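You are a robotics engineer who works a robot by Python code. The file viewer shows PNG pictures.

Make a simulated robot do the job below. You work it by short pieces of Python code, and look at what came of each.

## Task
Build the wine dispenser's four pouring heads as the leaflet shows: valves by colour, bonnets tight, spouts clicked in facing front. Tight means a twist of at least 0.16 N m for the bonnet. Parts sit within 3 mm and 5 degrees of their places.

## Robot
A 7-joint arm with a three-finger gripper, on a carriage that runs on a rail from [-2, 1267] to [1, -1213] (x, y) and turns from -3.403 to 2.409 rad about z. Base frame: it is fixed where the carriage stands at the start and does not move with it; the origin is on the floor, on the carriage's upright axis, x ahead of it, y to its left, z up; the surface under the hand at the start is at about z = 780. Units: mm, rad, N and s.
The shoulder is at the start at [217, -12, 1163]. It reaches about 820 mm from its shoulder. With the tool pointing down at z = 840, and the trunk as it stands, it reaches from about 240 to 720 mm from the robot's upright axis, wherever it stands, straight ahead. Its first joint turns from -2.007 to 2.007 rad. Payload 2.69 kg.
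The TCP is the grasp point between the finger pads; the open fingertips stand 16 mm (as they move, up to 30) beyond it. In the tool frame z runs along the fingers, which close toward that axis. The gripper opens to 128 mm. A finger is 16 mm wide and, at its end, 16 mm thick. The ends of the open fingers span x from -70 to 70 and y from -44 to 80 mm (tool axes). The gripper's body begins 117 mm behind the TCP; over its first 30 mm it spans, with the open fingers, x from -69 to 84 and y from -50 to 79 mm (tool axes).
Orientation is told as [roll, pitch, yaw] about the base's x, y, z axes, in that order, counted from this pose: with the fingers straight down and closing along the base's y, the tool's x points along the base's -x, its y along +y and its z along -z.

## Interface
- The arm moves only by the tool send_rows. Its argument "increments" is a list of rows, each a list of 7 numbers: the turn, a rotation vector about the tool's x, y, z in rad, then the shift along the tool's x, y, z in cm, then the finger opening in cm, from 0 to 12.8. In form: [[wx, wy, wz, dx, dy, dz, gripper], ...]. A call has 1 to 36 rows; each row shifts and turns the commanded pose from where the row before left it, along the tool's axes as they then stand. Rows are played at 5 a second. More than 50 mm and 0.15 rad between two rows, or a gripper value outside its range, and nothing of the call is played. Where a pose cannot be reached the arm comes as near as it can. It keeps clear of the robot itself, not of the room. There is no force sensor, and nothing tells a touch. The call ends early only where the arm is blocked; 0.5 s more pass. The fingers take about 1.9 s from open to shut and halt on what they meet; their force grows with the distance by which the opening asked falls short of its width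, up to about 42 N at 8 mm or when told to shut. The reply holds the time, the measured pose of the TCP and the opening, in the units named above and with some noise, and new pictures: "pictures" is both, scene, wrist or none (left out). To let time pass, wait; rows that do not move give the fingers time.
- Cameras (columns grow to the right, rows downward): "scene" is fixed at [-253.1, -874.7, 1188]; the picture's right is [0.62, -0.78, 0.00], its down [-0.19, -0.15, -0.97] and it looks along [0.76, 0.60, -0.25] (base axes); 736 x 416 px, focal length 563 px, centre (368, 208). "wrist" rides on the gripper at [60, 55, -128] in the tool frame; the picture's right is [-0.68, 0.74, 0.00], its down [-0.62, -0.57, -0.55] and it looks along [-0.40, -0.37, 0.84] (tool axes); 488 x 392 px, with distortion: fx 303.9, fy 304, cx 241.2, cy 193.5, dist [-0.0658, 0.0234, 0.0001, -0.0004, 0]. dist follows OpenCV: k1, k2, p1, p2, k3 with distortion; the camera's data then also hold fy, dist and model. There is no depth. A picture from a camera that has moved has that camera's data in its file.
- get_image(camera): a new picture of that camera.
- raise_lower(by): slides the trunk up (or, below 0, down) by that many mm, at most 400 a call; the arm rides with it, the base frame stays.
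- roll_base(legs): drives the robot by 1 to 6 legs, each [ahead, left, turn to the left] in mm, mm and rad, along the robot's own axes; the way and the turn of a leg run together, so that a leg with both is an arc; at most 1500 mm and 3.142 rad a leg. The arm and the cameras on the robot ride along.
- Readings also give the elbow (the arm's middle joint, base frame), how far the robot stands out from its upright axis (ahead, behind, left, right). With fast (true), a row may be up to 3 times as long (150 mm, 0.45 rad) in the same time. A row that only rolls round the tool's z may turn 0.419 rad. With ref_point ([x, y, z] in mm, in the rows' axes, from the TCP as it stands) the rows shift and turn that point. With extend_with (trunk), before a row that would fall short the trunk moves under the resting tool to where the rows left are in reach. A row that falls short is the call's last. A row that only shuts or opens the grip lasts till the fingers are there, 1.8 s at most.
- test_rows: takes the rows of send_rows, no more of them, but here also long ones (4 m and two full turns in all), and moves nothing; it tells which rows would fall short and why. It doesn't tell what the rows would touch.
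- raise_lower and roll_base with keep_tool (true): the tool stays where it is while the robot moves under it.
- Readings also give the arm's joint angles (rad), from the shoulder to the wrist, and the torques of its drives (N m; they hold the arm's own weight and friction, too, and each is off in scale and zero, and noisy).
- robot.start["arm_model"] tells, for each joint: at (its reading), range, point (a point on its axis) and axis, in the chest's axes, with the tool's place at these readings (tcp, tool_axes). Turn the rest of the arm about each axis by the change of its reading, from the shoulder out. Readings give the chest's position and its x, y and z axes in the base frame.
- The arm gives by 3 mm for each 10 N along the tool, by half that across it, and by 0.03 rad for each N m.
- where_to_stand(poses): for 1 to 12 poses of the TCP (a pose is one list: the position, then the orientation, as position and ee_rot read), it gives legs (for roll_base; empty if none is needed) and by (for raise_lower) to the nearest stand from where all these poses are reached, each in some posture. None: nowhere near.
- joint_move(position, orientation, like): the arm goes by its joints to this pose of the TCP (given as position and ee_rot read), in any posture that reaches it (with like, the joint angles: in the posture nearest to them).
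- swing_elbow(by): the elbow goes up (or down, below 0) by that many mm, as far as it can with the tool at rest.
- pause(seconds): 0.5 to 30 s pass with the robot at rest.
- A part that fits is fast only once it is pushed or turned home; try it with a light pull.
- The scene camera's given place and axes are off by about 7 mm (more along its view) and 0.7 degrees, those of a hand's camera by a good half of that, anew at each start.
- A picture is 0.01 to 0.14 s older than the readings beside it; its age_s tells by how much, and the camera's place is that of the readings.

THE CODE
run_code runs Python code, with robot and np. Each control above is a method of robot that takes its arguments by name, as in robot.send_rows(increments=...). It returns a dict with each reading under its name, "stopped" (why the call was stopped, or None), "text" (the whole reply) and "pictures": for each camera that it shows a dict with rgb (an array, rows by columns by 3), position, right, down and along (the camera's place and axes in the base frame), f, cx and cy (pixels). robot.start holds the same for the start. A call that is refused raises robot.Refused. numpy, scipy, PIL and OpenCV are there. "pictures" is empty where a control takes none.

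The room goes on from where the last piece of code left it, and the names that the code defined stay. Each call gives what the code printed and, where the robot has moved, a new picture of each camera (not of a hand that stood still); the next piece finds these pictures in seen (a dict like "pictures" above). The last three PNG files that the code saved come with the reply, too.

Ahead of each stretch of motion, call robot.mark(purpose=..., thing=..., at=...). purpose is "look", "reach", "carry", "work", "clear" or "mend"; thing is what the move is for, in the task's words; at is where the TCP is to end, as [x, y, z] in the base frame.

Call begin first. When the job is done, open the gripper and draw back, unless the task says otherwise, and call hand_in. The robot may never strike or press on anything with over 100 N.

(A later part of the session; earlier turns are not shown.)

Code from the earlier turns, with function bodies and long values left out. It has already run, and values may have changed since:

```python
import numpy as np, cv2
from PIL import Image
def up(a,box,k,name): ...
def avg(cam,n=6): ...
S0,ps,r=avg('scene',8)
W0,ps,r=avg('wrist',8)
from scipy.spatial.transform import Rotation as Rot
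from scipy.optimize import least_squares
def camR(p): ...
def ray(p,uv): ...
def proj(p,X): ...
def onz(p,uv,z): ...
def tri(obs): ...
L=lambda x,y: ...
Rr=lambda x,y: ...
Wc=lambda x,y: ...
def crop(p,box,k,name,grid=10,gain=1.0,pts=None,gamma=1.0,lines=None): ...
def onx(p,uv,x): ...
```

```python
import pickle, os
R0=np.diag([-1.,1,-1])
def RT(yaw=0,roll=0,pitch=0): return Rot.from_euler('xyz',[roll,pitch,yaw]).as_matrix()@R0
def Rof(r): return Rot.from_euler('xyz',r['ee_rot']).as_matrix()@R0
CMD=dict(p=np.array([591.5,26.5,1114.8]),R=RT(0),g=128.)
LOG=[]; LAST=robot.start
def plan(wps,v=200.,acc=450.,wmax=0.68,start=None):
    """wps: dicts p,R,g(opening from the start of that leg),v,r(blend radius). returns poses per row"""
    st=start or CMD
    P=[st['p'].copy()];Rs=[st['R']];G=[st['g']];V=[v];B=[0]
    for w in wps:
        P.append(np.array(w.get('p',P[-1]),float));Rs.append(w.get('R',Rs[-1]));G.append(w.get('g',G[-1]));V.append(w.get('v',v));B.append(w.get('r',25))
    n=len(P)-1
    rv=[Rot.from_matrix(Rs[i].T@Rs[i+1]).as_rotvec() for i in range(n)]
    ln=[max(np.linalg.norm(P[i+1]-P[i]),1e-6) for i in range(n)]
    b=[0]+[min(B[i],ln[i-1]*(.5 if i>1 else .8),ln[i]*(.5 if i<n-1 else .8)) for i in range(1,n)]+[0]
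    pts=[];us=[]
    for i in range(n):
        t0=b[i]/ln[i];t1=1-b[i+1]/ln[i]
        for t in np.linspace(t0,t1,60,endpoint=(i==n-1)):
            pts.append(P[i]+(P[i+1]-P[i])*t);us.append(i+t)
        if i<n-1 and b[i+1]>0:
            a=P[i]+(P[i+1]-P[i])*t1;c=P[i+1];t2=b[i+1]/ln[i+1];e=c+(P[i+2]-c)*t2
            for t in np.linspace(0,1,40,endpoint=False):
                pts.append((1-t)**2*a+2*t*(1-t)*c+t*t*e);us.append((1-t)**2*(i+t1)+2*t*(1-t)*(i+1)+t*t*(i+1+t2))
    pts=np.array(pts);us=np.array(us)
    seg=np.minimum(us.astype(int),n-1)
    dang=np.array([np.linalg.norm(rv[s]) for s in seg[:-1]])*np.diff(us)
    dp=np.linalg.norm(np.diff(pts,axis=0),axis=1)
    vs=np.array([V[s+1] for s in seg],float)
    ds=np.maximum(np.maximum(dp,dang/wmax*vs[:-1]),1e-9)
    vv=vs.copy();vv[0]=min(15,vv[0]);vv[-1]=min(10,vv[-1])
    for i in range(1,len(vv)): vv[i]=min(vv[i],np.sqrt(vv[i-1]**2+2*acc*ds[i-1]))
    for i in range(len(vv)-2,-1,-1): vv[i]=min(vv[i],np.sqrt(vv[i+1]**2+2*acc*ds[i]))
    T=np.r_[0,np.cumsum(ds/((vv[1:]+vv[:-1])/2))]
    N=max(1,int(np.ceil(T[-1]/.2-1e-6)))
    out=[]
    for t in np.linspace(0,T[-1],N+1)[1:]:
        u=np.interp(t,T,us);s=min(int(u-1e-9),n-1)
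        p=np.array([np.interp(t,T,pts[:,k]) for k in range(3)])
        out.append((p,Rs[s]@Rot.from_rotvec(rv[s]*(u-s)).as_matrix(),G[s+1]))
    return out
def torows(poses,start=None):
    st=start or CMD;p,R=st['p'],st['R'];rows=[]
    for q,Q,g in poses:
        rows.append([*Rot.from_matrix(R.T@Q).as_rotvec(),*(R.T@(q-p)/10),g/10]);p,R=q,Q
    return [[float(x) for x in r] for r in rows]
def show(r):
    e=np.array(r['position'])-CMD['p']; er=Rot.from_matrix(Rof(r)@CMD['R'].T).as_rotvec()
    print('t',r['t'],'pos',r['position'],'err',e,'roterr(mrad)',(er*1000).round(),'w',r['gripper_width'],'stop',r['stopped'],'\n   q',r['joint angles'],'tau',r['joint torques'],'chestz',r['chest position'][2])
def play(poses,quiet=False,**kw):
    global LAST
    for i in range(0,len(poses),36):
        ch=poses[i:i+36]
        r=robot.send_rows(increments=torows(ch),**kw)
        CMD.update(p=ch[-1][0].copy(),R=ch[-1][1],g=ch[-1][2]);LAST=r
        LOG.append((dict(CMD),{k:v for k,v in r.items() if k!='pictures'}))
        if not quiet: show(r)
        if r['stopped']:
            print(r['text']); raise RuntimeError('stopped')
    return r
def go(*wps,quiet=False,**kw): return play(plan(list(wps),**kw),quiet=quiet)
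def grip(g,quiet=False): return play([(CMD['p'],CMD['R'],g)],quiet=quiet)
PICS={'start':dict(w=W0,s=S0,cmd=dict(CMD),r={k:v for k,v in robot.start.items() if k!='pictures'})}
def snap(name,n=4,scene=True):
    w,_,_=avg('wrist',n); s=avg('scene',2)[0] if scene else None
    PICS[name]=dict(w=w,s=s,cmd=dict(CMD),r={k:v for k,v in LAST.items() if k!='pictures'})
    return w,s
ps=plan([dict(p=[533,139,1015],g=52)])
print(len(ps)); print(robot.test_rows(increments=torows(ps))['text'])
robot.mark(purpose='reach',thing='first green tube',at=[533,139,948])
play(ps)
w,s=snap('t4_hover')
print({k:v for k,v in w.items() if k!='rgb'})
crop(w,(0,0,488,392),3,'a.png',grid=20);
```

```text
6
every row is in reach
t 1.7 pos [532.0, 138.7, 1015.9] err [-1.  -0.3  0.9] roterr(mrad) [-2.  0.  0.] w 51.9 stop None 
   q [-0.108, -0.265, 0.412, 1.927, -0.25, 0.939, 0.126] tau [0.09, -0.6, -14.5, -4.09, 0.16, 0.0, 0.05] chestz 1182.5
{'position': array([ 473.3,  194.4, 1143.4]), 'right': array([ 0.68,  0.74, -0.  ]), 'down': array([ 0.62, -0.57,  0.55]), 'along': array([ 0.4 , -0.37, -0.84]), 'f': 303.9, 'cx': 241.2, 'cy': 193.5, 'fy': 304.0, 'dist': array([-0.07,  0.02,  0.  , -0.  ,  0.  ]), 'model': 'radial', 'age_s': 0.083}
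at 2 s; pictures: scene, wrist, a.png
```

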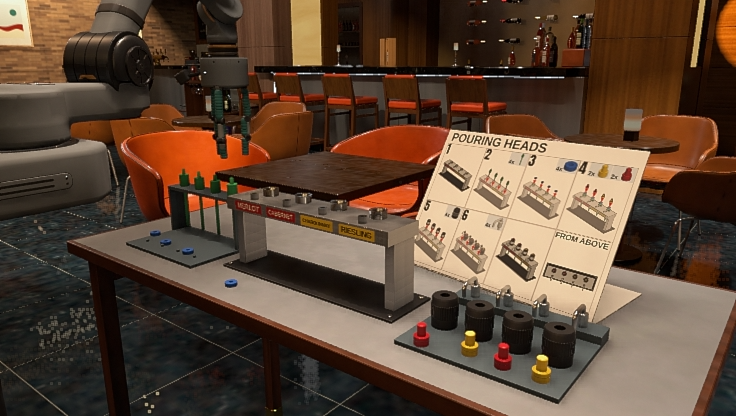

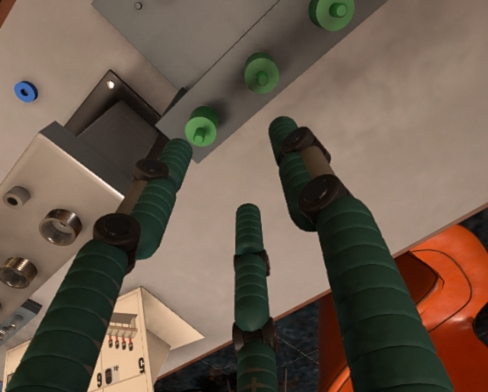

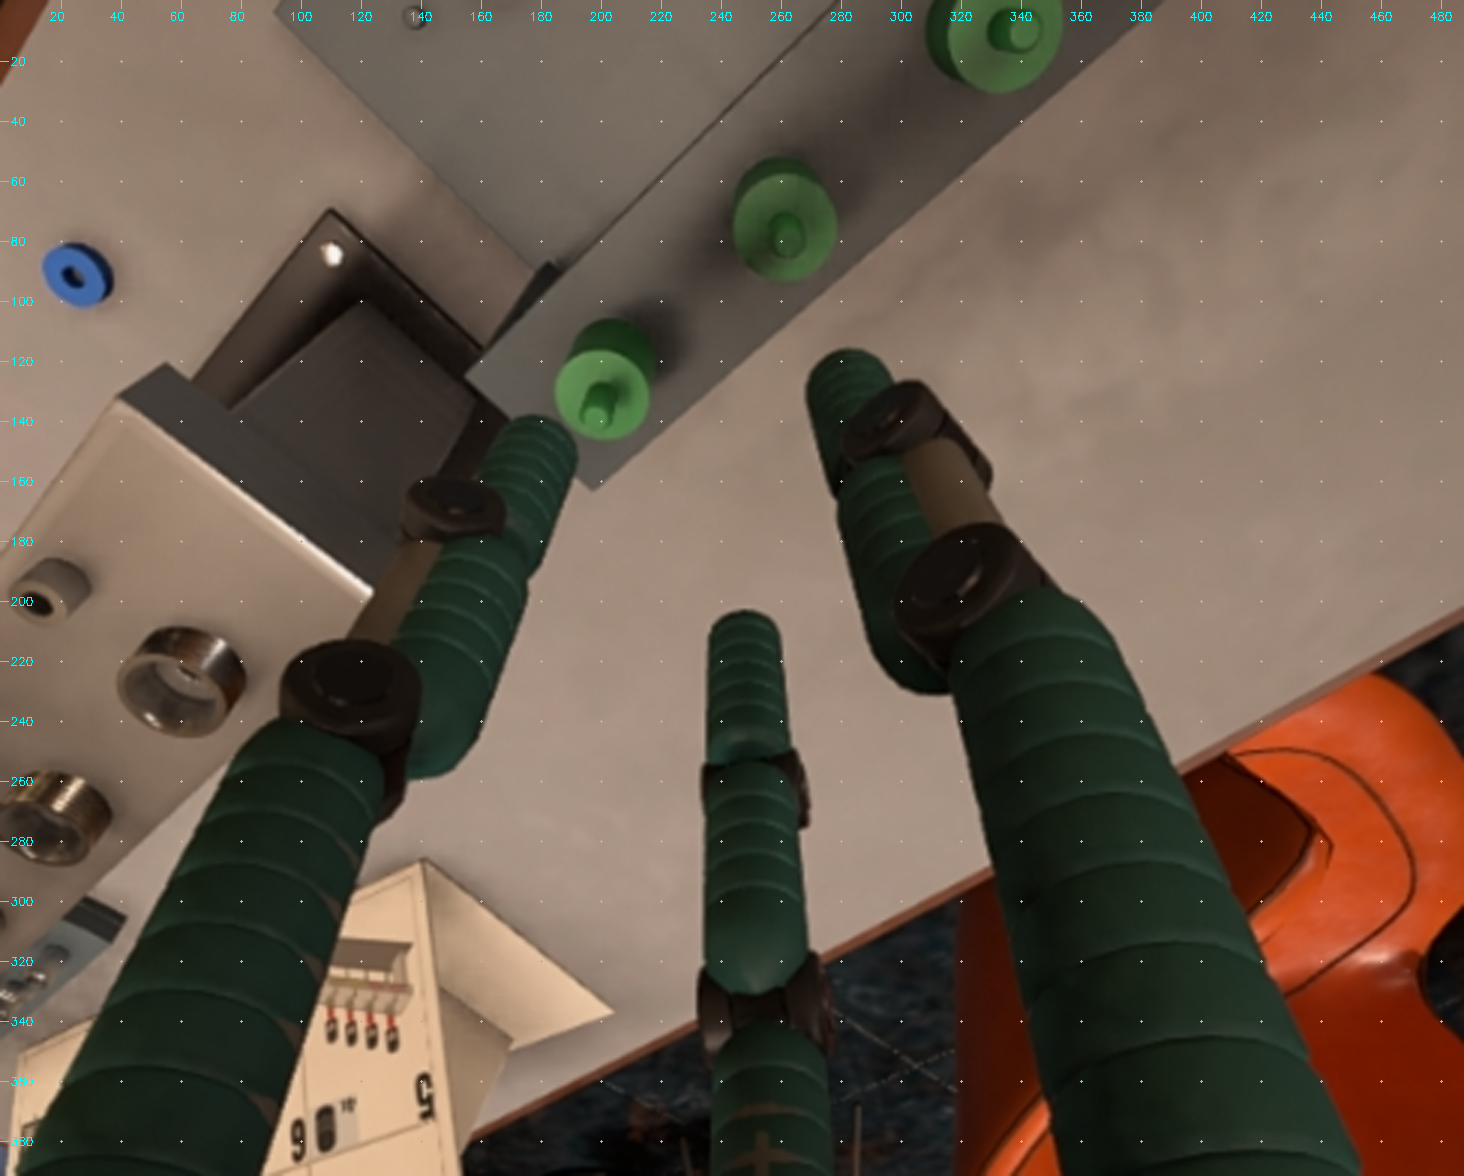

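```python
W1,S1=w,s
for a,b in [((231.8,183),(200.3,131.2)),((215,180),(261.3,75.5)),((198.5,177),(334.3,11))]:
    print(tri([(S0,a),(W1,b)]))
print('ring4',tri([(S0,(230.6,281.3)),(W1,(24,91.3))]))
print('seat1',tri([(W0,Wc(351,190)),(W1,(58,231))]),tri([(S0,(270.6,188.3)),(W1,(58,231))]))
print('basecornerBL',tri([(W0,Wc(665,88)),(S0,(0,0))])[0]*0)
print('screw FL',tri([(S0,(230.5,262.3)),(W1,(110.5,84.3))]))
print('peg',tri([(S0,(194,256)),(W1,(138,5.3))]))
crop(S1,(170,40,290,200),7,'a.png',gamma=.7)
crop(S0,(220,0,340,120),8,'b.png',gamma=.7)
crop(W1,(0,170,130,300),9,'c.png',gamma=.8);
```

```text
(array([514.6 , 116.11, 936.13]), [array([-0.47,  0.2 ]), array([0.26, 1.52])])
(array([514.34, 174.27, 936.02]), [array([-0.15,  0.04]), array([0.07, 0.53])])
(array([513.6 , 231.98, 936.33]), [array([ 0.68, -0.08]), array([-0.05, -2.88])])
ring4 (array([367.5 , -52.31, 792.41]), [array([-0.45,  0.11]), array([0.31, 0.75])])
seat1 (array([490.14, -38.57, 944.25]), [array([-0.3 , -0.14]), array([0.34, 0.08])]) (array([490.8 , -36.15, 948.05]), [array([-0.66,  0.52]), array([0.22, 1.94])])
basecornerBL [0. 0. 0.]
screw FL (array([433.24,  29.8 , 793.79]), [array([-0.07,  0.02]), array([0.04, 0.13])])
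peg (array([406.62, 115.96, 796.33]), [array([ 0.31, -0.02]), array([-0.21, -0.72])])
at 2 s; pictures: a.png, b.png, c.png
```

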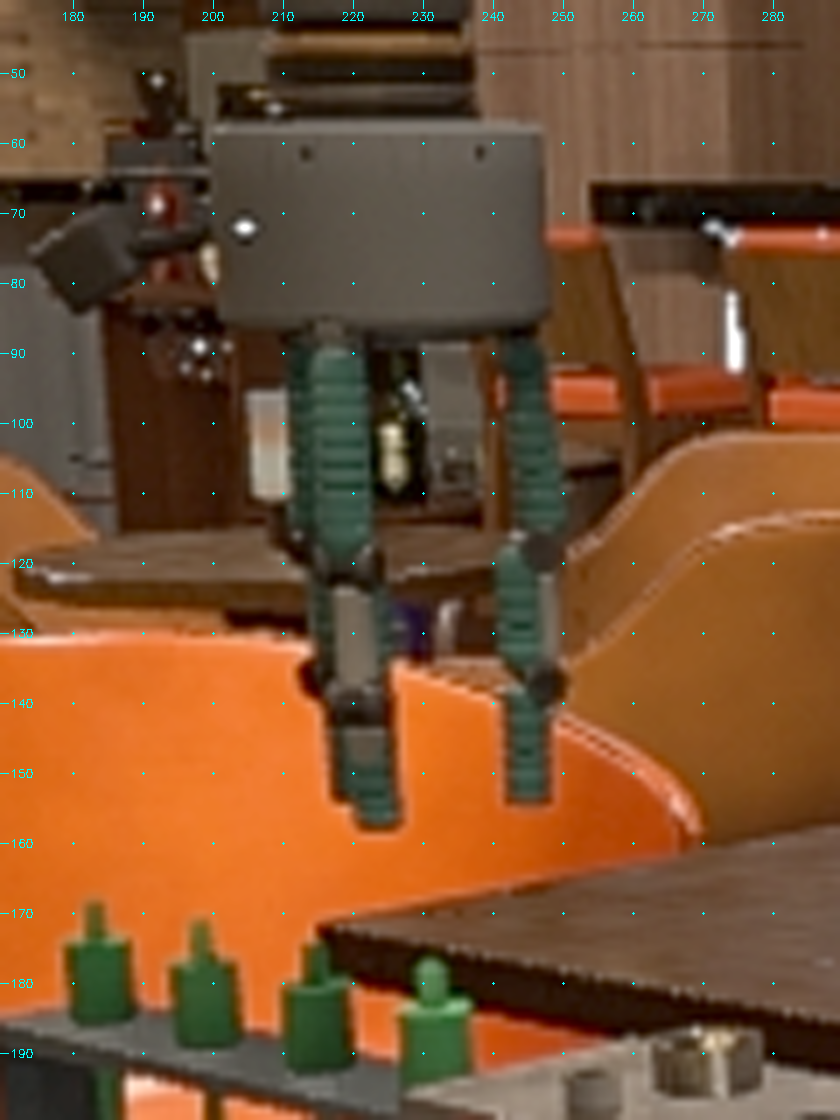

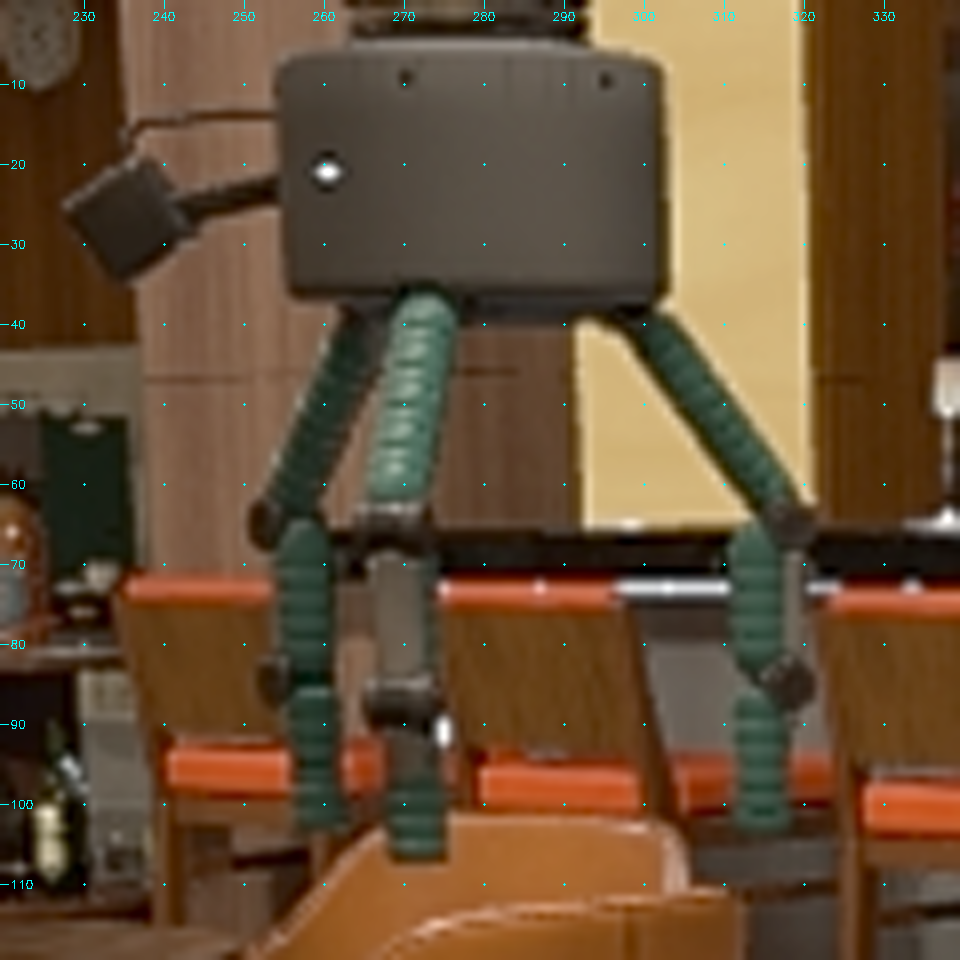

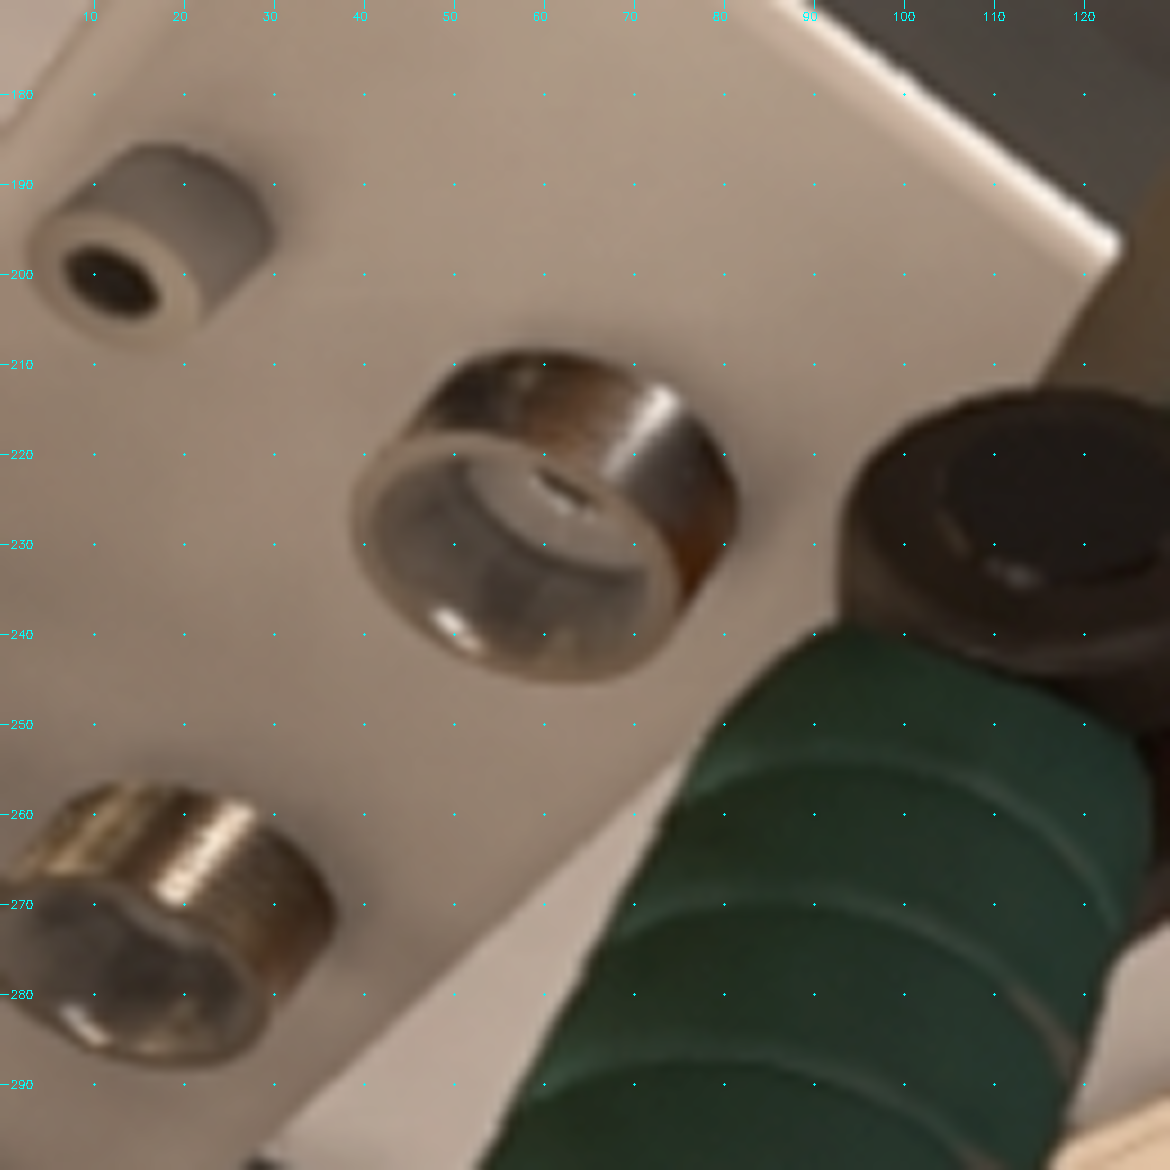

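```python
from scipy.ndimage import map_coordinates, gaussian_filter
def samp(img,uv):
    return np.stack([map_coordinates(img[...,c],[uv[...,1],uv[...,0]],order=3,mode='nearest',prefilter=False) for c in range(img.shape[2])],-1)
def fimg(p):
    if '_f' not in p: p['_f']=np.sqrt(p['rgb'].astype(float)/255)*255*0+p['rgb'].astype(float)
    return p['_f']
def circ(c,r,n=72,a0=0,a1=360):
    a=np.radians(np.linspace(a0,a1,n)); return np.c_[c[0]+r*np.cos(a),c[1]+r*np.sin(a),np.full(n,c[2])]
def fitcirc(p,uv,z,r,win=2.0,arcs=((0,355),),wts=None,fixr=False,iters=4,minq=0.0,n=72):
    """horizontal circle at height z; wts: colour weights, edge = max of (inside-outside)@wts, else gradient norm"""
    img=fimg(p); c=onz(p,uv,z); H,W=img.shape[:2]
    ang=np.concatenate([np.radians(np.linspace(a,b,max(4,int((b-a)/360*n)))) for a,b in arcs])
    for it in range(iters):
        dirs=np.c_[np.cos(ang),np.sin(ang),0*ang]
        q=proj(p,c+r*dirs); t=proj(p,c+r*np.c_[np.cos(ang+.01),np.sin(ang+.01),0*ang])-q
        nn=np.c_[t[:,1],-t[:,0]]; nn/=np.linalg.norm(nn,axis=1)[:,None]
        nn*=np.sign(((q-proj(p,c))*nn).sum(1))[:,None]
        ww=win if it<2 else min(win,1.3)
        ss=np.arange(-ww,ww+.01,.05)
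        U=q[:,None]+ss[None,:,None]*nn[:,None]
        g=samp(img,U-.5*nn[:,None])-samp(img,U+.5*nn[:,None])
        g=np.linalg.norm(g,axis=-1) if wts is None else g@np.array(wts,float)
        k=g.argmax(1); gm=g.max(1)
        ok=(k>0)&(k<len(ss)-1)&(q[:,0]>1)&(q[:,0]<W-2)&(q[:,1]>1)&(q[:,1]<H-2)&(gm>minq)
        E=U[np.arange(len(k)),k][ok]; X=onz(p,E,z); wq=np.sqrt(np.minimum(gm[ok]/np.median(gm[ok]),1))
        f=lambda x:(np.linalg.norm(X[:,:2]-x[:2],axis=1)-(r if fixr else x[2]))*wq
        o=least_squares(f,[c[0],c[1],r],loss='soft_l1',f_scale=.15)
        c=np.array([o.x[0],o.x[1],z]); r=r if fixr else o.x[2]
    return dict(c=c,r=r,uv=proj(p,c),rms=np.median(np.abs(o.fun)),n=int(ok.sum()),E=E,line=proj(p,circ(c,r)))
def pf(n,f): print(n,'c',f['c'],'r %.2f'%f['r'],'uv',f['uv'],'med %.2f'%f['rms'],f['n'])
def mosaic(items,name,k=8,half=28,gamma=.8,cols=3):
    ims=[]
    for p,uv,lines in items:
        a=np.pad(p['rgb'],((half+2,half+2),(half+2,half+2),(0,0)))
        x,y=int(round(uv[0])),int(round(uv[1]))
        ims.append(crop(a,(x+2,y+2,x+2*half+2,y+2*half+2),k,None,grid=0,gamma=gamma,lines=[np.array(l)+half+2 for l in lines]))
    while len(ims)%cols: ims.append(ims[0]*0)
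    Image.fromarray(np.vstack([np.hstack(ims[i:i+cols]) for i in range(0,len(ims),cols)])).save(name)
F={}
F['W0','seat1']=fitcirc(W0,Wc(351,190),946,15.5)
F['W0','seat2']=fitcirc(W0,Wc(200,374),946,15.5)
F['W0','hole1']=fitcirc(W0,Wc(360,185),934,4.7,wts=[-1,-1,-1])
F['W0','hole2']=fitcirc(W0,Wc(211,367),934,4.7,wts=[-1,-1,-1])
F['W0','sock1']=fitcirc(W0,Wc(230,82),944,4.3,wts=[-1,-1,-1])
F['W0','sock2']=fitcirc(W0,Wc(87,288),944,4.3,wts=[-1,-1,-1])
F['W1','seat1']=fitcirc(W1,(57,231.6),946,15.5)
F['W1','seat2']=fitcirc(W1,(12,276),946,15.5)
F['W1','sock1']=fitcirc(W1,(12,201),944,4.3,wts=[-1,-1,-1])
F['W1','t4']=fitcirc(W1,(200.3,131.2),934,11,wts=[0,1,0])
F['W1','t3']=fitcirc(W1,(261.3,75.5),934,11,wts=[-.5,1,-.5])
F['W1','t2']=fitcirc(W1,(334.3,11),934,11,wts=[-.5,1,-.5])
F['W1','ring4']=fitcirc(W1,(24.3,91.3),788,11,wts=[-.3,0,1])
for k_,f in F.items(): pf(k_,f)
mosaic([(globals()[k_[0]],f['uv'],[f['line']]) for k_,f in F.items()],'a.png',k=6,cols=5,half=24)
```

```text
('W0', 'seat1') c [490.79 -38.62 946.  ] r 14.64 uv [116.09  63.61] med 0.19 55
('W0', 'seat2') c [ 490.05 -128.12  946.  ] r 14.59 uv [ 65.71 125.74] med 0.25 58
('W0', 'hole1') c [490.72 -39.69 934.  ] r 4.90 uv [119.74  62.04] med 0.04 71
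('W0', 'hole2') c [ 490.28 -128.89  934.  ] r 4.62 uv [ 70.93 122.31] med 0.29 71
('W0', 'sock1') c [447.8  -40.09 944.  ] r 4.08 uv [76.37 27.47] med 0.05 71
('W0', 'sock2') c [ 447.24 -129.79  944.  ] r 4.08 uv [28.39 96.42] med 0.05 71
('W1', 'seat1') c [489.54 -38.58 946.  ] r 15.82 uv [ 56.73 232.  ] med 0.09 64
('W1', 'seat2') c [ 489.05 -127.69  946.  ] r 15.86 uv [ 12.93 277.77] med 0.16 49
('W1', 'sock1') c [447.06 -38.45 944.  ] r 4.00 uv [ 11.9  200.91] med 0.05 71
('W1', 't4') c [514.26 115.76 934.  ] r 11.46 uv [200.23 131.6 ] med 0.04 68
('W1', 't3') c [514.48 174.11 934.  ] r 11.50 uv [261.16  75.7 ] med 0.07 67
('W1', 't2') c [514.83 232.18 934.  ] r 11.46 uv [334.67   9.5 ] med 0.03 44
('W1', 'ring4') c [365.57 -56.02 788.  ] r 12.17 uv [23.6  92.04] med 0.26 63
at 2 s; pictures: a.png
```

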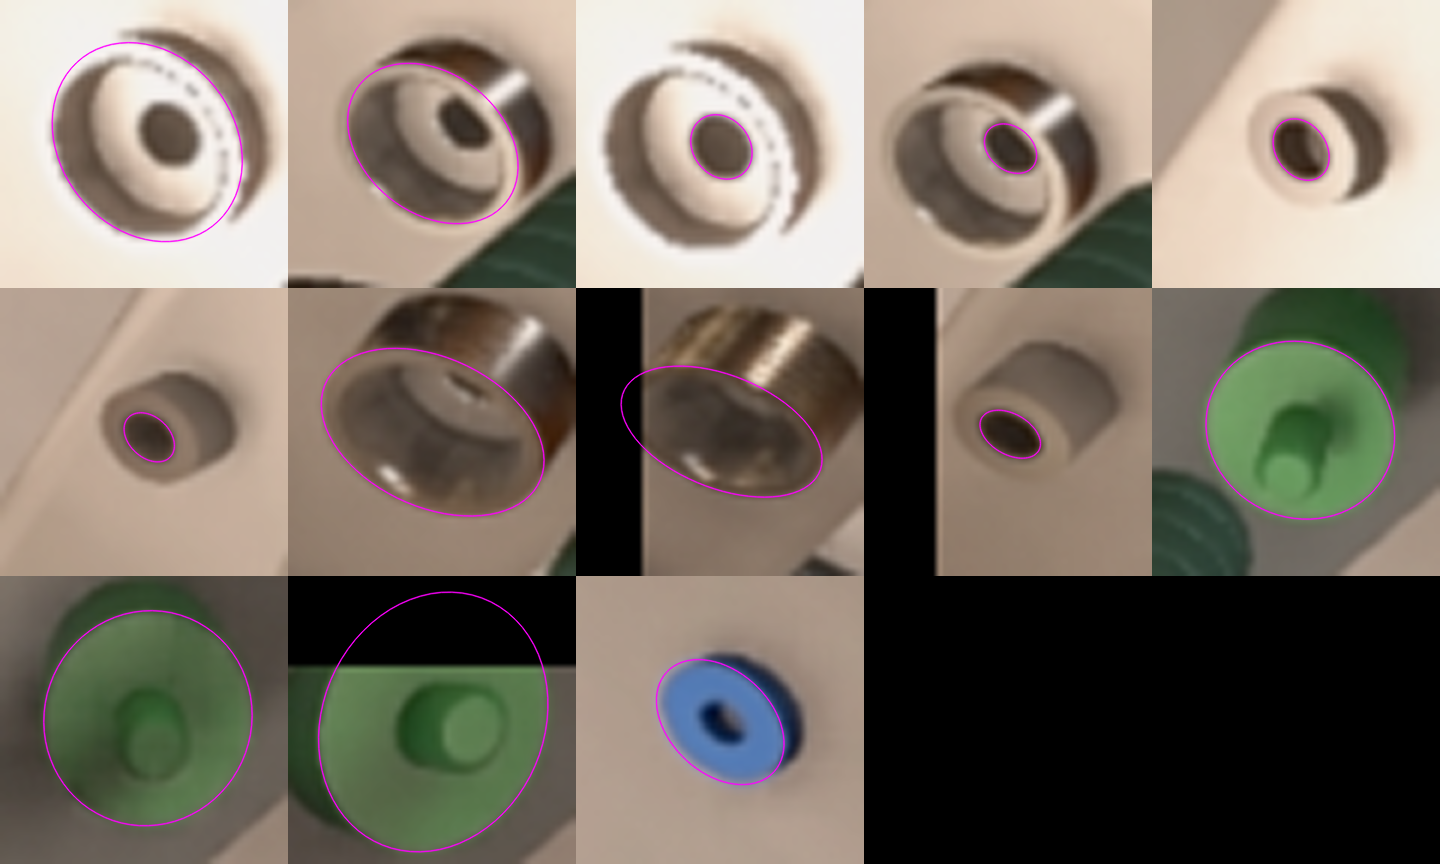

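```python
# nominal mount from readings
ms=[]
for k_,d in PICS.items():
    R=Rof(d['r']); ms.append((R.T@(d['w']['position']-d['r']['position']),R.T@camR(d['w'])))
    print(ms[-1][0],Rot.from_matrix(ms[-1][1]).as_rotvec()*1000)
M_t=np.mean([m[0] for m in ms],0); M_R=Rot.from_matrix([m[1] for m in ms]).mean().as_matrix()
def toolcam(p,dt=np.zeros(3),dr=np.zeros(3)):
    q=dict(p); R=Rot.from_rotvec(dr).as_matrix()@M_R
    q.update(position=M_t+dt,right=R[:,0],down=R[:,1],along=R[:,2]); return q
FA=np.radians([90,-30,210])
def tipz(w): return 30-70+np.sqrt(70**2-(w/2+8-30)**2)
def fingerlines(tc,w,rad=8):
    ls=[]
    for a in FA:
        c=(w/2+8)*np.array([np.cos(a),np.sin(a)])
        for z in (tipz(w),tipz(w)-15,tipz(w)-30): ls.append(proj(tc,circ([*c,z],rad)))
    return ls
i1=crop(W1,(140,100,340,270),6,None,lines=fingerlines(toolcam(W1),52),gamma=.6)
Image.fromarray(i1).save('a.png')
crop(W0,(30,50,420,340),3.5,'b.png',grid=20,lines=fingerlines(toolcam(W0),128),gamma=.6)
def worldfingers(p,r,w):
    R=Rof(r);ls=[]
    for a in FA:
        c=(w/2+8)*np.array([np.cos(a),np.sin(a)])
        for z in (tipz(w),tipz(w)-30): ls.append(proj(p,circ([*c,z],8)@R.T+r['position']))
    return ls
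ia=crop(S1,(200,100,290,170),8,None,lines=worldfingers(S1,PICS['t4_hover']['r'],52),gamma=.7)
ib=crop(S0,(240,50,330,120),8,None,lines=worldfingers(S0,PICS['start']['r'],128),gamma=.7)
Image.fromarray(np.hstack([ia,ib])).save('c.png')
```

```text
[  58.9   56.  -128. ] [-291.75 -668.37 2232.86]
[  58.7    55.44 -127.61] [-292.44 -665.84 2235.02]
at 2 s; pictures: a.png, b.png, c.png
```

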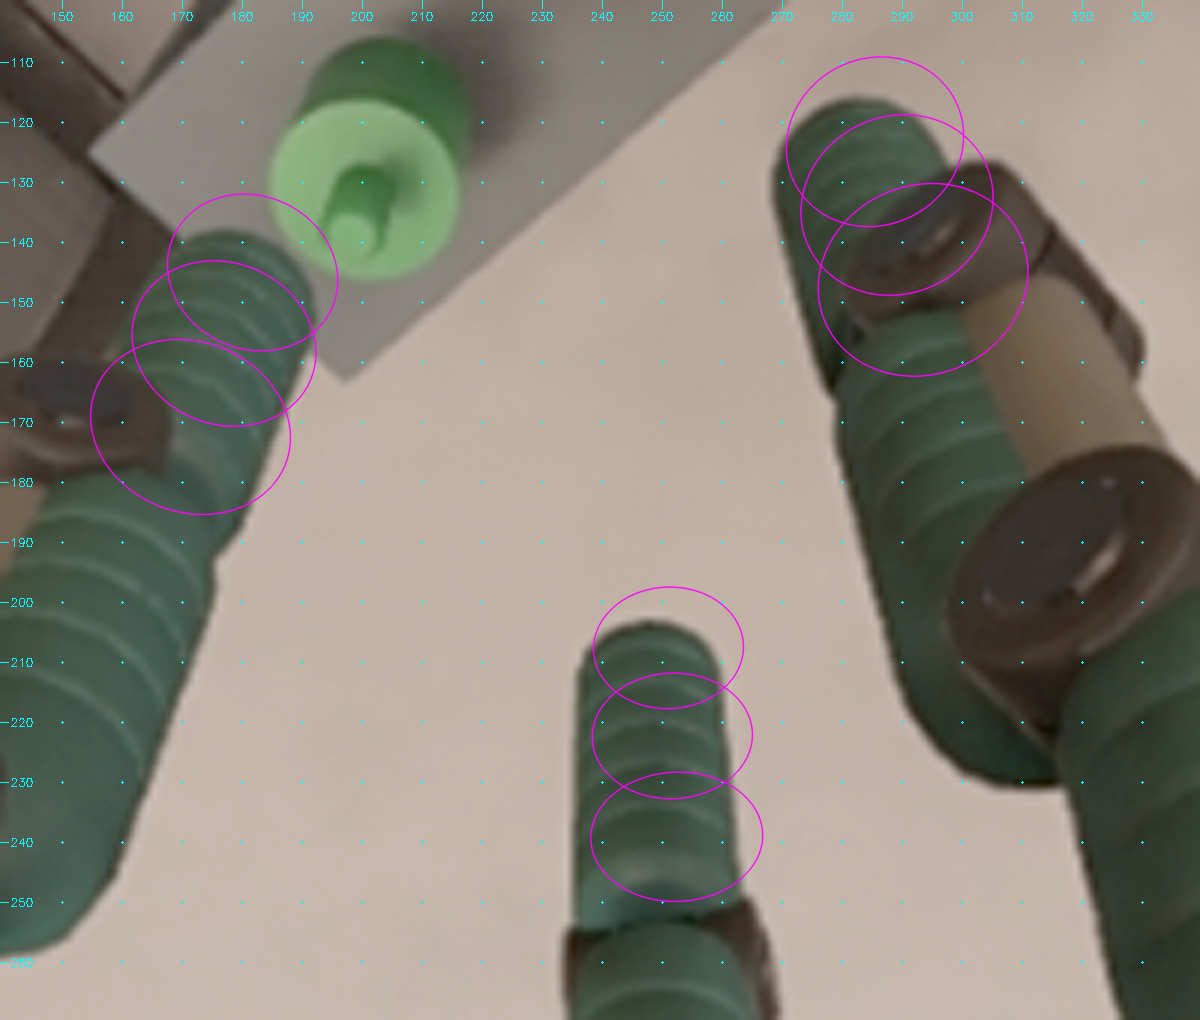

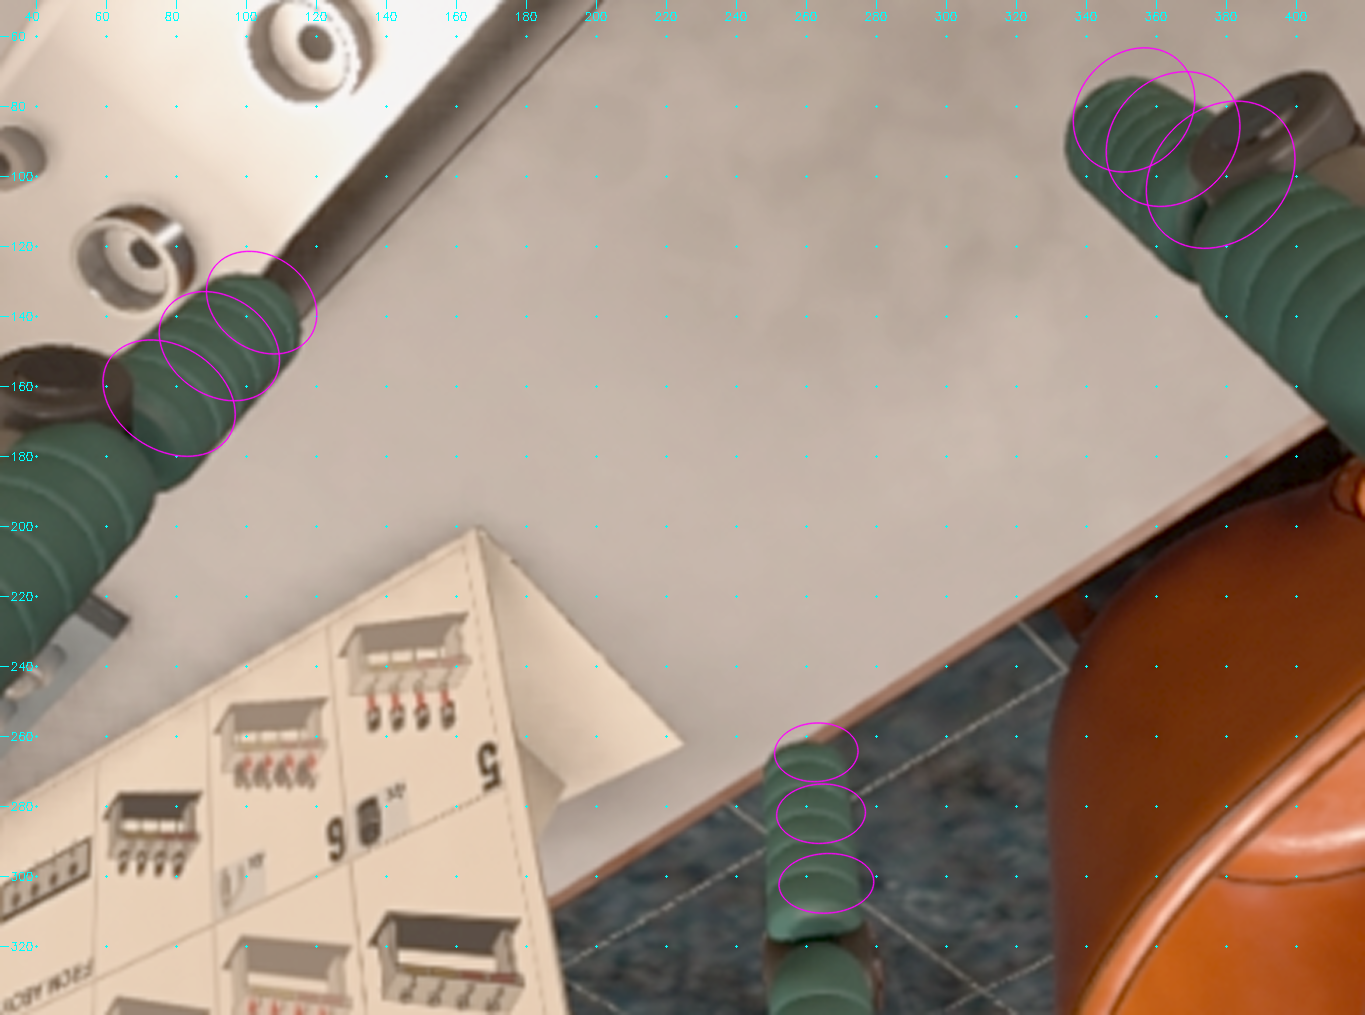

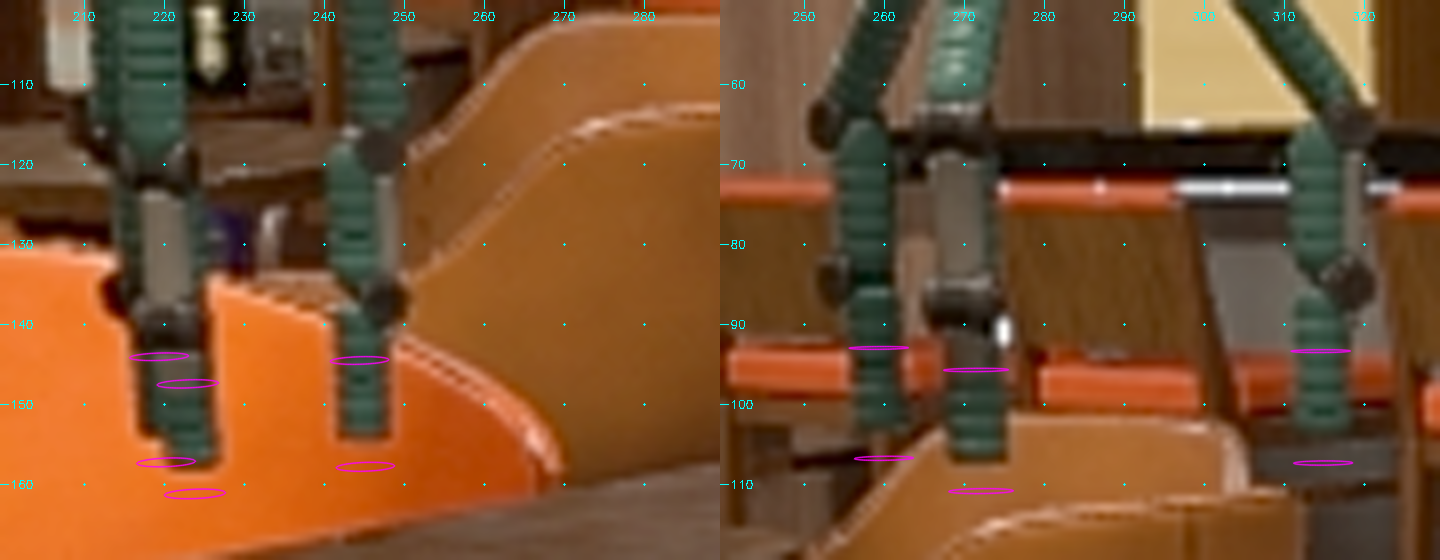

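```python
from scipy.spatial import ConvexHull
def sil(p,c,prof,R=np.eye(3),o=np.zeros(3),step=1.0):
    """outline of a solid of revolution; prof: list of (z,r) in frame (R,o), axis at c (xy)"""
    P=np.vstack([circ([c[0],c[1],z],r,120) for z,r in prof]); U=proj(p,P@R.T+o)
    h=ConvexHull(U).vertices; h=np.r_[h,h[0]]
    s=np.r_[0,np.cumsum(np.linalg.norm(np.diff(U[h],axis=0),axis=1))]
    t=np.arange(0,s[-1],step); I=lambda a,t:np.interp(t%s[-1],s,a)
    Q=np.c_[I(U[h,0],t),I(U[h,1],t)]; Z=I(P[h,2],t)
    T=np.c_[I(U[h,0],t+.7)-I(U[h,0],t-.7),I(U[h,1],t+.7)-I(U[h,1],t-.7)]
    N=np.c_[T[:,1],-T[:,0]];N/=np.linalg.norm(N,axis=1)[:,None]
    N*=np.sign(((Q-Q.mean(0))*N).sum(1))[:,None]
    return Q,N,Z
def edges(p,Q,N,win=3,wts=None,minq=8):
    img=fimg(p);H,W=img.shape[:2]; ss=np.arange(-win,win+.01,.05)
    U=Q[:,None]+ss[None,:,None]*N[:,None]
    g=samp(img,U-.5*N[:,None])-samp(img,U+.5*N[:,None])
    g=np.linalg.norm(g,axis=-1) if wts is None else g@np.array(wts,float)
    k=g.argmax(1);ok=(k>0)&(k<len(ss)-1)&(g.max(1)>minq)&(Q[:,0]>1)&(Q[:,0]<W-2)&(Q[:,1]>1)&(Q[:,1]<H-2)
    return U[np.arange(len(k)),k],ok
def raysdf(o,D,c,z0,z1,r,rr=0.,slope=0.):
    """min distance of rays from a rounded cylinder (axis z at c), z0<z1; radius r at z1"""
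    zc=(z0+z1)/2; C=np.array([c[0],c[1],zc]); t0=D@(C-o); h=(z1-z0)/2+r+5
    def sd(t):
        X=o+D*t[:,None]; a=np.hypot(X[:,0]-c[0],X[:,1]-c[1])-(r+slope*(z1-X[:,2])-rr); b=np.abs(X[:,2]-zc)-((z1-z0)/2-rr)
        return np.minimum(np.maximum(a,b),0)+np.hypot(np.maximum(a,0),np.maximum(b,0))-rr
    lo,hi=t0-h,t0+h
    for i in range(30):
        m1=lo+(hi-lo)*.382;m2=lo+(hi-lo)*.618;l=sd(m1)<sd(m2)
        hi=np.where(l,m2,hi);lo=np.where(l,lo,m1)
    return sd((lo+hi)/2)
def fprof(zt,r,rr): return [(zt-40,r)]+[(zt-rr+rr*np.sin(a),r-rr+rr*np.cos(a)) for a in np.linspace(0,np.pi/2,5)]
FE={}
def finger_edges(name,p,w,dt,dr,e,zt,r,rr,win):
    tc=toolcam(p,dt,dr);out=[]
    for i,a in enumerate(FA):
        c=(w/2+e)*np.array([np.cos(a),np.sin(a)])
        Q,N,Z=sil(tc,c,fprof(zt,r,rr))
        E,ok=edges(p,Q,N,win,wts=[-1,-.5,-.5],minq=25)
        out.append(E[ok&(Z>zt-28)&((samp(fimg(p),E+2.5*N)@[1,-1,0])>5)&((samp(fimg(p),E+2.5*N)@[1,0,0])>70)&((samp(fimg(p),E-2.5*N)@[1,-1,0])<-5)])
    FE[name]=(p,w,out)
x=np.r_[0,0,0,0,0,0,8,7.3,3,14,28,0]
for win in (7,3,2):
    finger_edges('W0',W0,128,x[:3],x[3:6]/1000,x[6],x[9],x[7],x[8],win);finger_edges('W1',W1,52,x[:3],x[3:6]/1000,x[6],x[10],x[7],x[8],win)
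    def res(x):
        o=[]
        for nm,zt in (('W0',x[9]),('W1',x[10])):
            p,w,Es=FE[nm];tc=toolcam(p,x[:3],x[3:6]/1000)
            for a,E in zip(FA,Es):
                o.append(raysdf(tc['position'],ray(tc,E),(w/2+x[6])*np.array([np.cos(a),np.sin(a)]),zt-60,zt,x[7],x[8],x[11])/.3)
        return np.r_[np.concatenate(o),x[:3]/2.5,x[3:6]/5]
    o=least_squares(res,x,loss='soft_l1');x=o.x
    print(x,np.median(np.abs(o.fun))*.3,[len(E) for n_ in FE for E in FE[n_][2]])
print(np.sqrt(np.diag(np.linalg.inv(o.jac.T@o.jac))))
crop(W1,(140,100,340,270),6,'a.png',pts=np.vstack(FE['W1'][2]),gamma=.6);
XF=x.copy()
```

```text
[ 0.18  1.72 -0.   -7.69  7.5  -7.16  8.23  7.88  6.81 20.41 34.7  -0.  ] 0.07259894071416761 [54, 94, 15, 66, 31, 90]
[ 0.4   1.43  0.   -9.2   6.16 -7.77  8.2   7.91  6.43 20.06 34.28 -0.  ] 0.06782256213874138 [90, 89, 20, 62, 31, 83]
[ 0.4   1.33 -0.   -9.84  6.34 -8.    8.21  7.91  6.61 20.3  34.51 -0.  ] 0.06918025118077553 [91, 91, 22, 64, 30, 84]
[0.33 0.44 2.5  2.92 2.22 0.85 0.09 0.06 1.34 2.79 2.86 0.  ]
at 2 s; pictures: a.png
```

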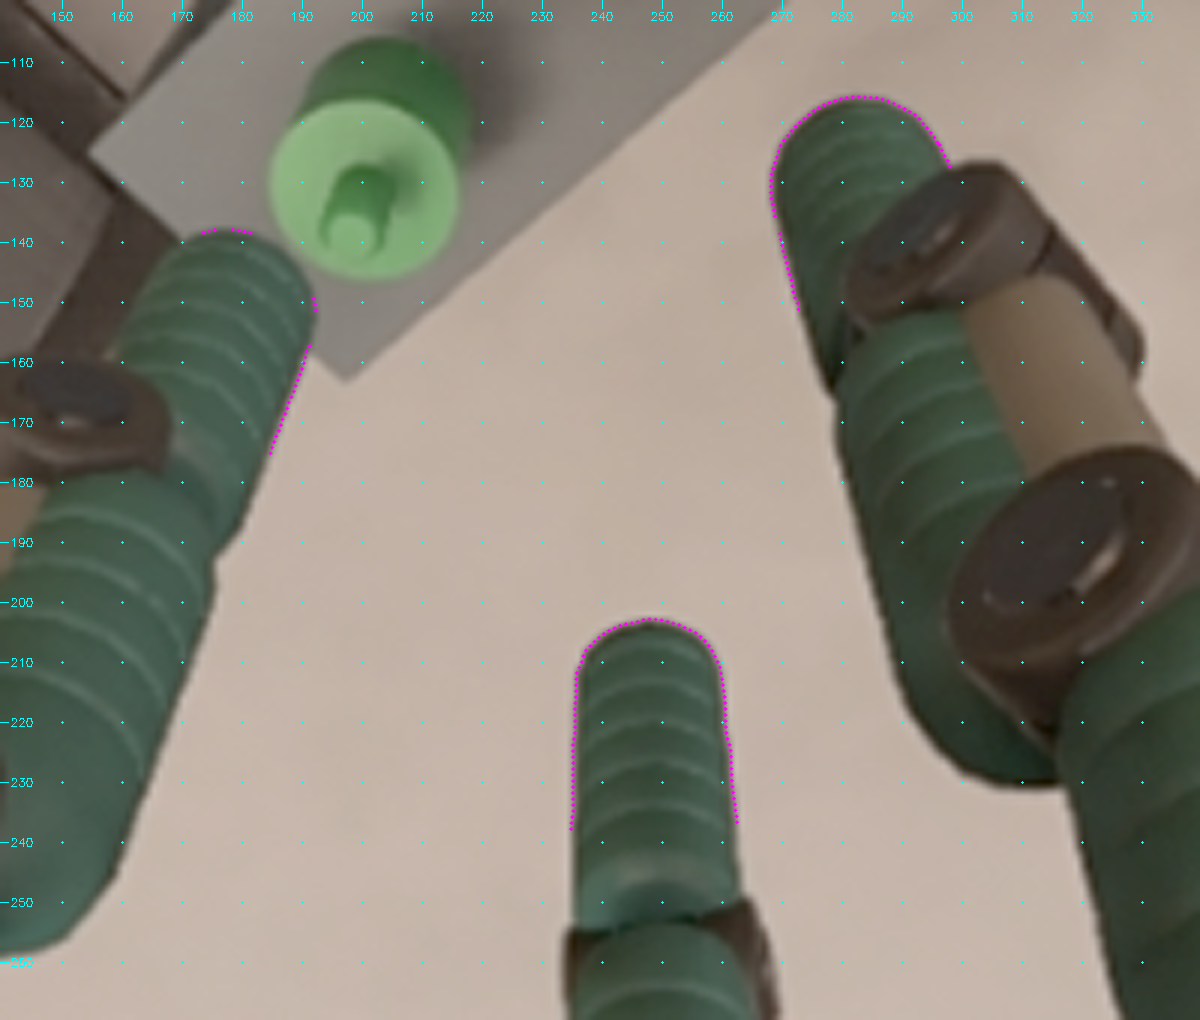

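```python
def fitcyl(p,top,r,h,sel=None,wts=None,win=1.5,free='lzrh',rr=0.,iters=3,minq=8):
    """upright cylinder outline; l: sideways, d: along the view (level), z: top, r, h"""
    top=np.array(top,float); d=top-p['position']; d[2]=0; d/=np.linalg.norm(d); l=np.array([d[1],-d[0],0])
    x=np.array([0,0,0,r,h],float); idx=['ldzrh'.index(c) for c in free]
    T=lambda x:top+x[0]*l+x[1]*d+[0,0,x[2]]
    for it in range(iters):
        t=T(x); Q,N,Z=sil(p,t,[(t[2],x[3]),(t[2]-x[4],x[3])],step=.5)
        E,ok=edges(p,Q,N,win if it==0 else min(win,1.2),wts,minq)
        if sel: ok&=sel(Q,N,Z-t[2])
        E=E[ok];D=ray(p,E)
        def f(y):
            z=x.copy();z[idx]=y;t=T(z); return raysdf(p['position'],D,t,t[2]-z[4],t[2],z[3],rr)
        o=least_squares(f,x[idx],loss='soft_l1',f_scale=.25,diff_step=None,x_scale=1.);x[idx]=o.x
    t=T(x);Q,N,Z=sil(p,t,[(t[2],x[3]),(t[2]-x[4],x[3])],step=.5)
    return dict(c=t,r=x[3],h=x[4],uv=proj(p,t),rms=np.median(np.abs(o.fun)),n=len(E),E=E,line=np.r_[Q,Q[:1]])
nostem=lambda Q,N,Z:~((N[:,1]<-.5)&(np.abs(Q[:,0]-Q[:,0].mean())<2.2))
for nm,uv in dict(t1=(183.5,174),t2=(198.5,177),t3=(215,180),t4=(231.8,183)).items():
    F['S0',nm]=fitcyl(S0,onx(S0,uv,514.5),11.5,27,sel=(lambda Q,N,Z:nostem(Q,N,Z)&(Z>-20)) if nm=='t4' else nostem,free='lzr' if nm=='t4' else 'lzrh')
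for nm,uv in dict(seat1=(270.6,188.3),seat2=(303.6,194.2),seat3=(338.3,201.3),seat4=(377.6,209.3)).items():
    F['S0',nm]=fitcyl(S0,onx(S0,uv,490),15.8,13.5,free='lzh')
for nm,uv in dict(sock1=(254.2,193),sock2=(286.3,199.5),sock3=(321.8,207.3),sock4=(362,215.7)).items():
    F['S0',nm]=fitcyl(S0,onx(S0,uv,447),8,11,free='lzh',minq=4)
F['S0','ring4']=fitcyl(S0,onx(S0,(230.6,281.3),366),11.5,7,free='lzrh')
it=[]
for k_,f in F.items():
    if k_[0]=='S0': pf(k_,f);print('      h',f['h']);it.append((S0,f['uv']+[0,3],[f['line']]))
mosaic(it,'a.png',k=11,cols=5,half=13)
```

```text
('S0', 't1') c [514.34 295.6  933.13] r 11.07 uv [183.5  175.02] med 0.23 73
      h 25.3567135459347
('S0', 't2') c [514.64 235.87 933.28] r 11.25 uv [198.64 177.94] med 0.23 76
      h 25.29730825720091
('S0', 't3') c [513.75 174.49 936.24] r 11.37 uv [214.57 179.97] med 0.25 79
      h 28.432612051829185
('S0', 't4') c [513.84 114.83 936.71] r 11.06 uv [231.41 183.07] med 0.20 47
      h 27.0
('S0', 'seat1') c [489.86 -38.96 950.71] r 15.80 uv [270.48 187.78] med 0.26 94
      h 14.145325413574978
('S0', 'seat2') c [ 489.28 -130.59  951.28] r 15.80 uv [303.05 193.84] med 0.57 100
      h 15.056134689588266
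('S0', 'seat3') c [ 489.93 -218.83  950.18] r 15.80 uv [338.24 201.07] med 0.45 91
      h 14.096153847982013
('S0', 'seat4') c [ 490.03 -308.33  949.17] r 15.80 uv [377.63 209.21] med 0.27 106
      h 14.042717739214146
('S0', 'sock1') c [446.91 -39.59 946.47] r 8.00 uv [254.17 193.62] med 0.22 56
      h 10.147439164329372
('S0', 'sock2') c [ 447.35 -129.39  947.85] r 8.00 uv [286.56 199.51] med 0.12 56
      h 12.523257890303926
('S0', 'sock3') c [ 447.31 -218.51  946.8 ] r 8.00 uv [322.06 207.38] med 0.09 60
      h 11.278507786509884
('S0', 'sock4') c [ 447.26 -308.99  946.83] r 8.00 uv [362.25 215.66] med 0.11 62
      h 11.42759607823359
('S0', 'ring4') c [365.9  -55.61 794.15] r 11.32 uv [230.52 281.2 ] med 0.18 69
      h 7.4425318896937185
at 2 s; pictures: a.png
```

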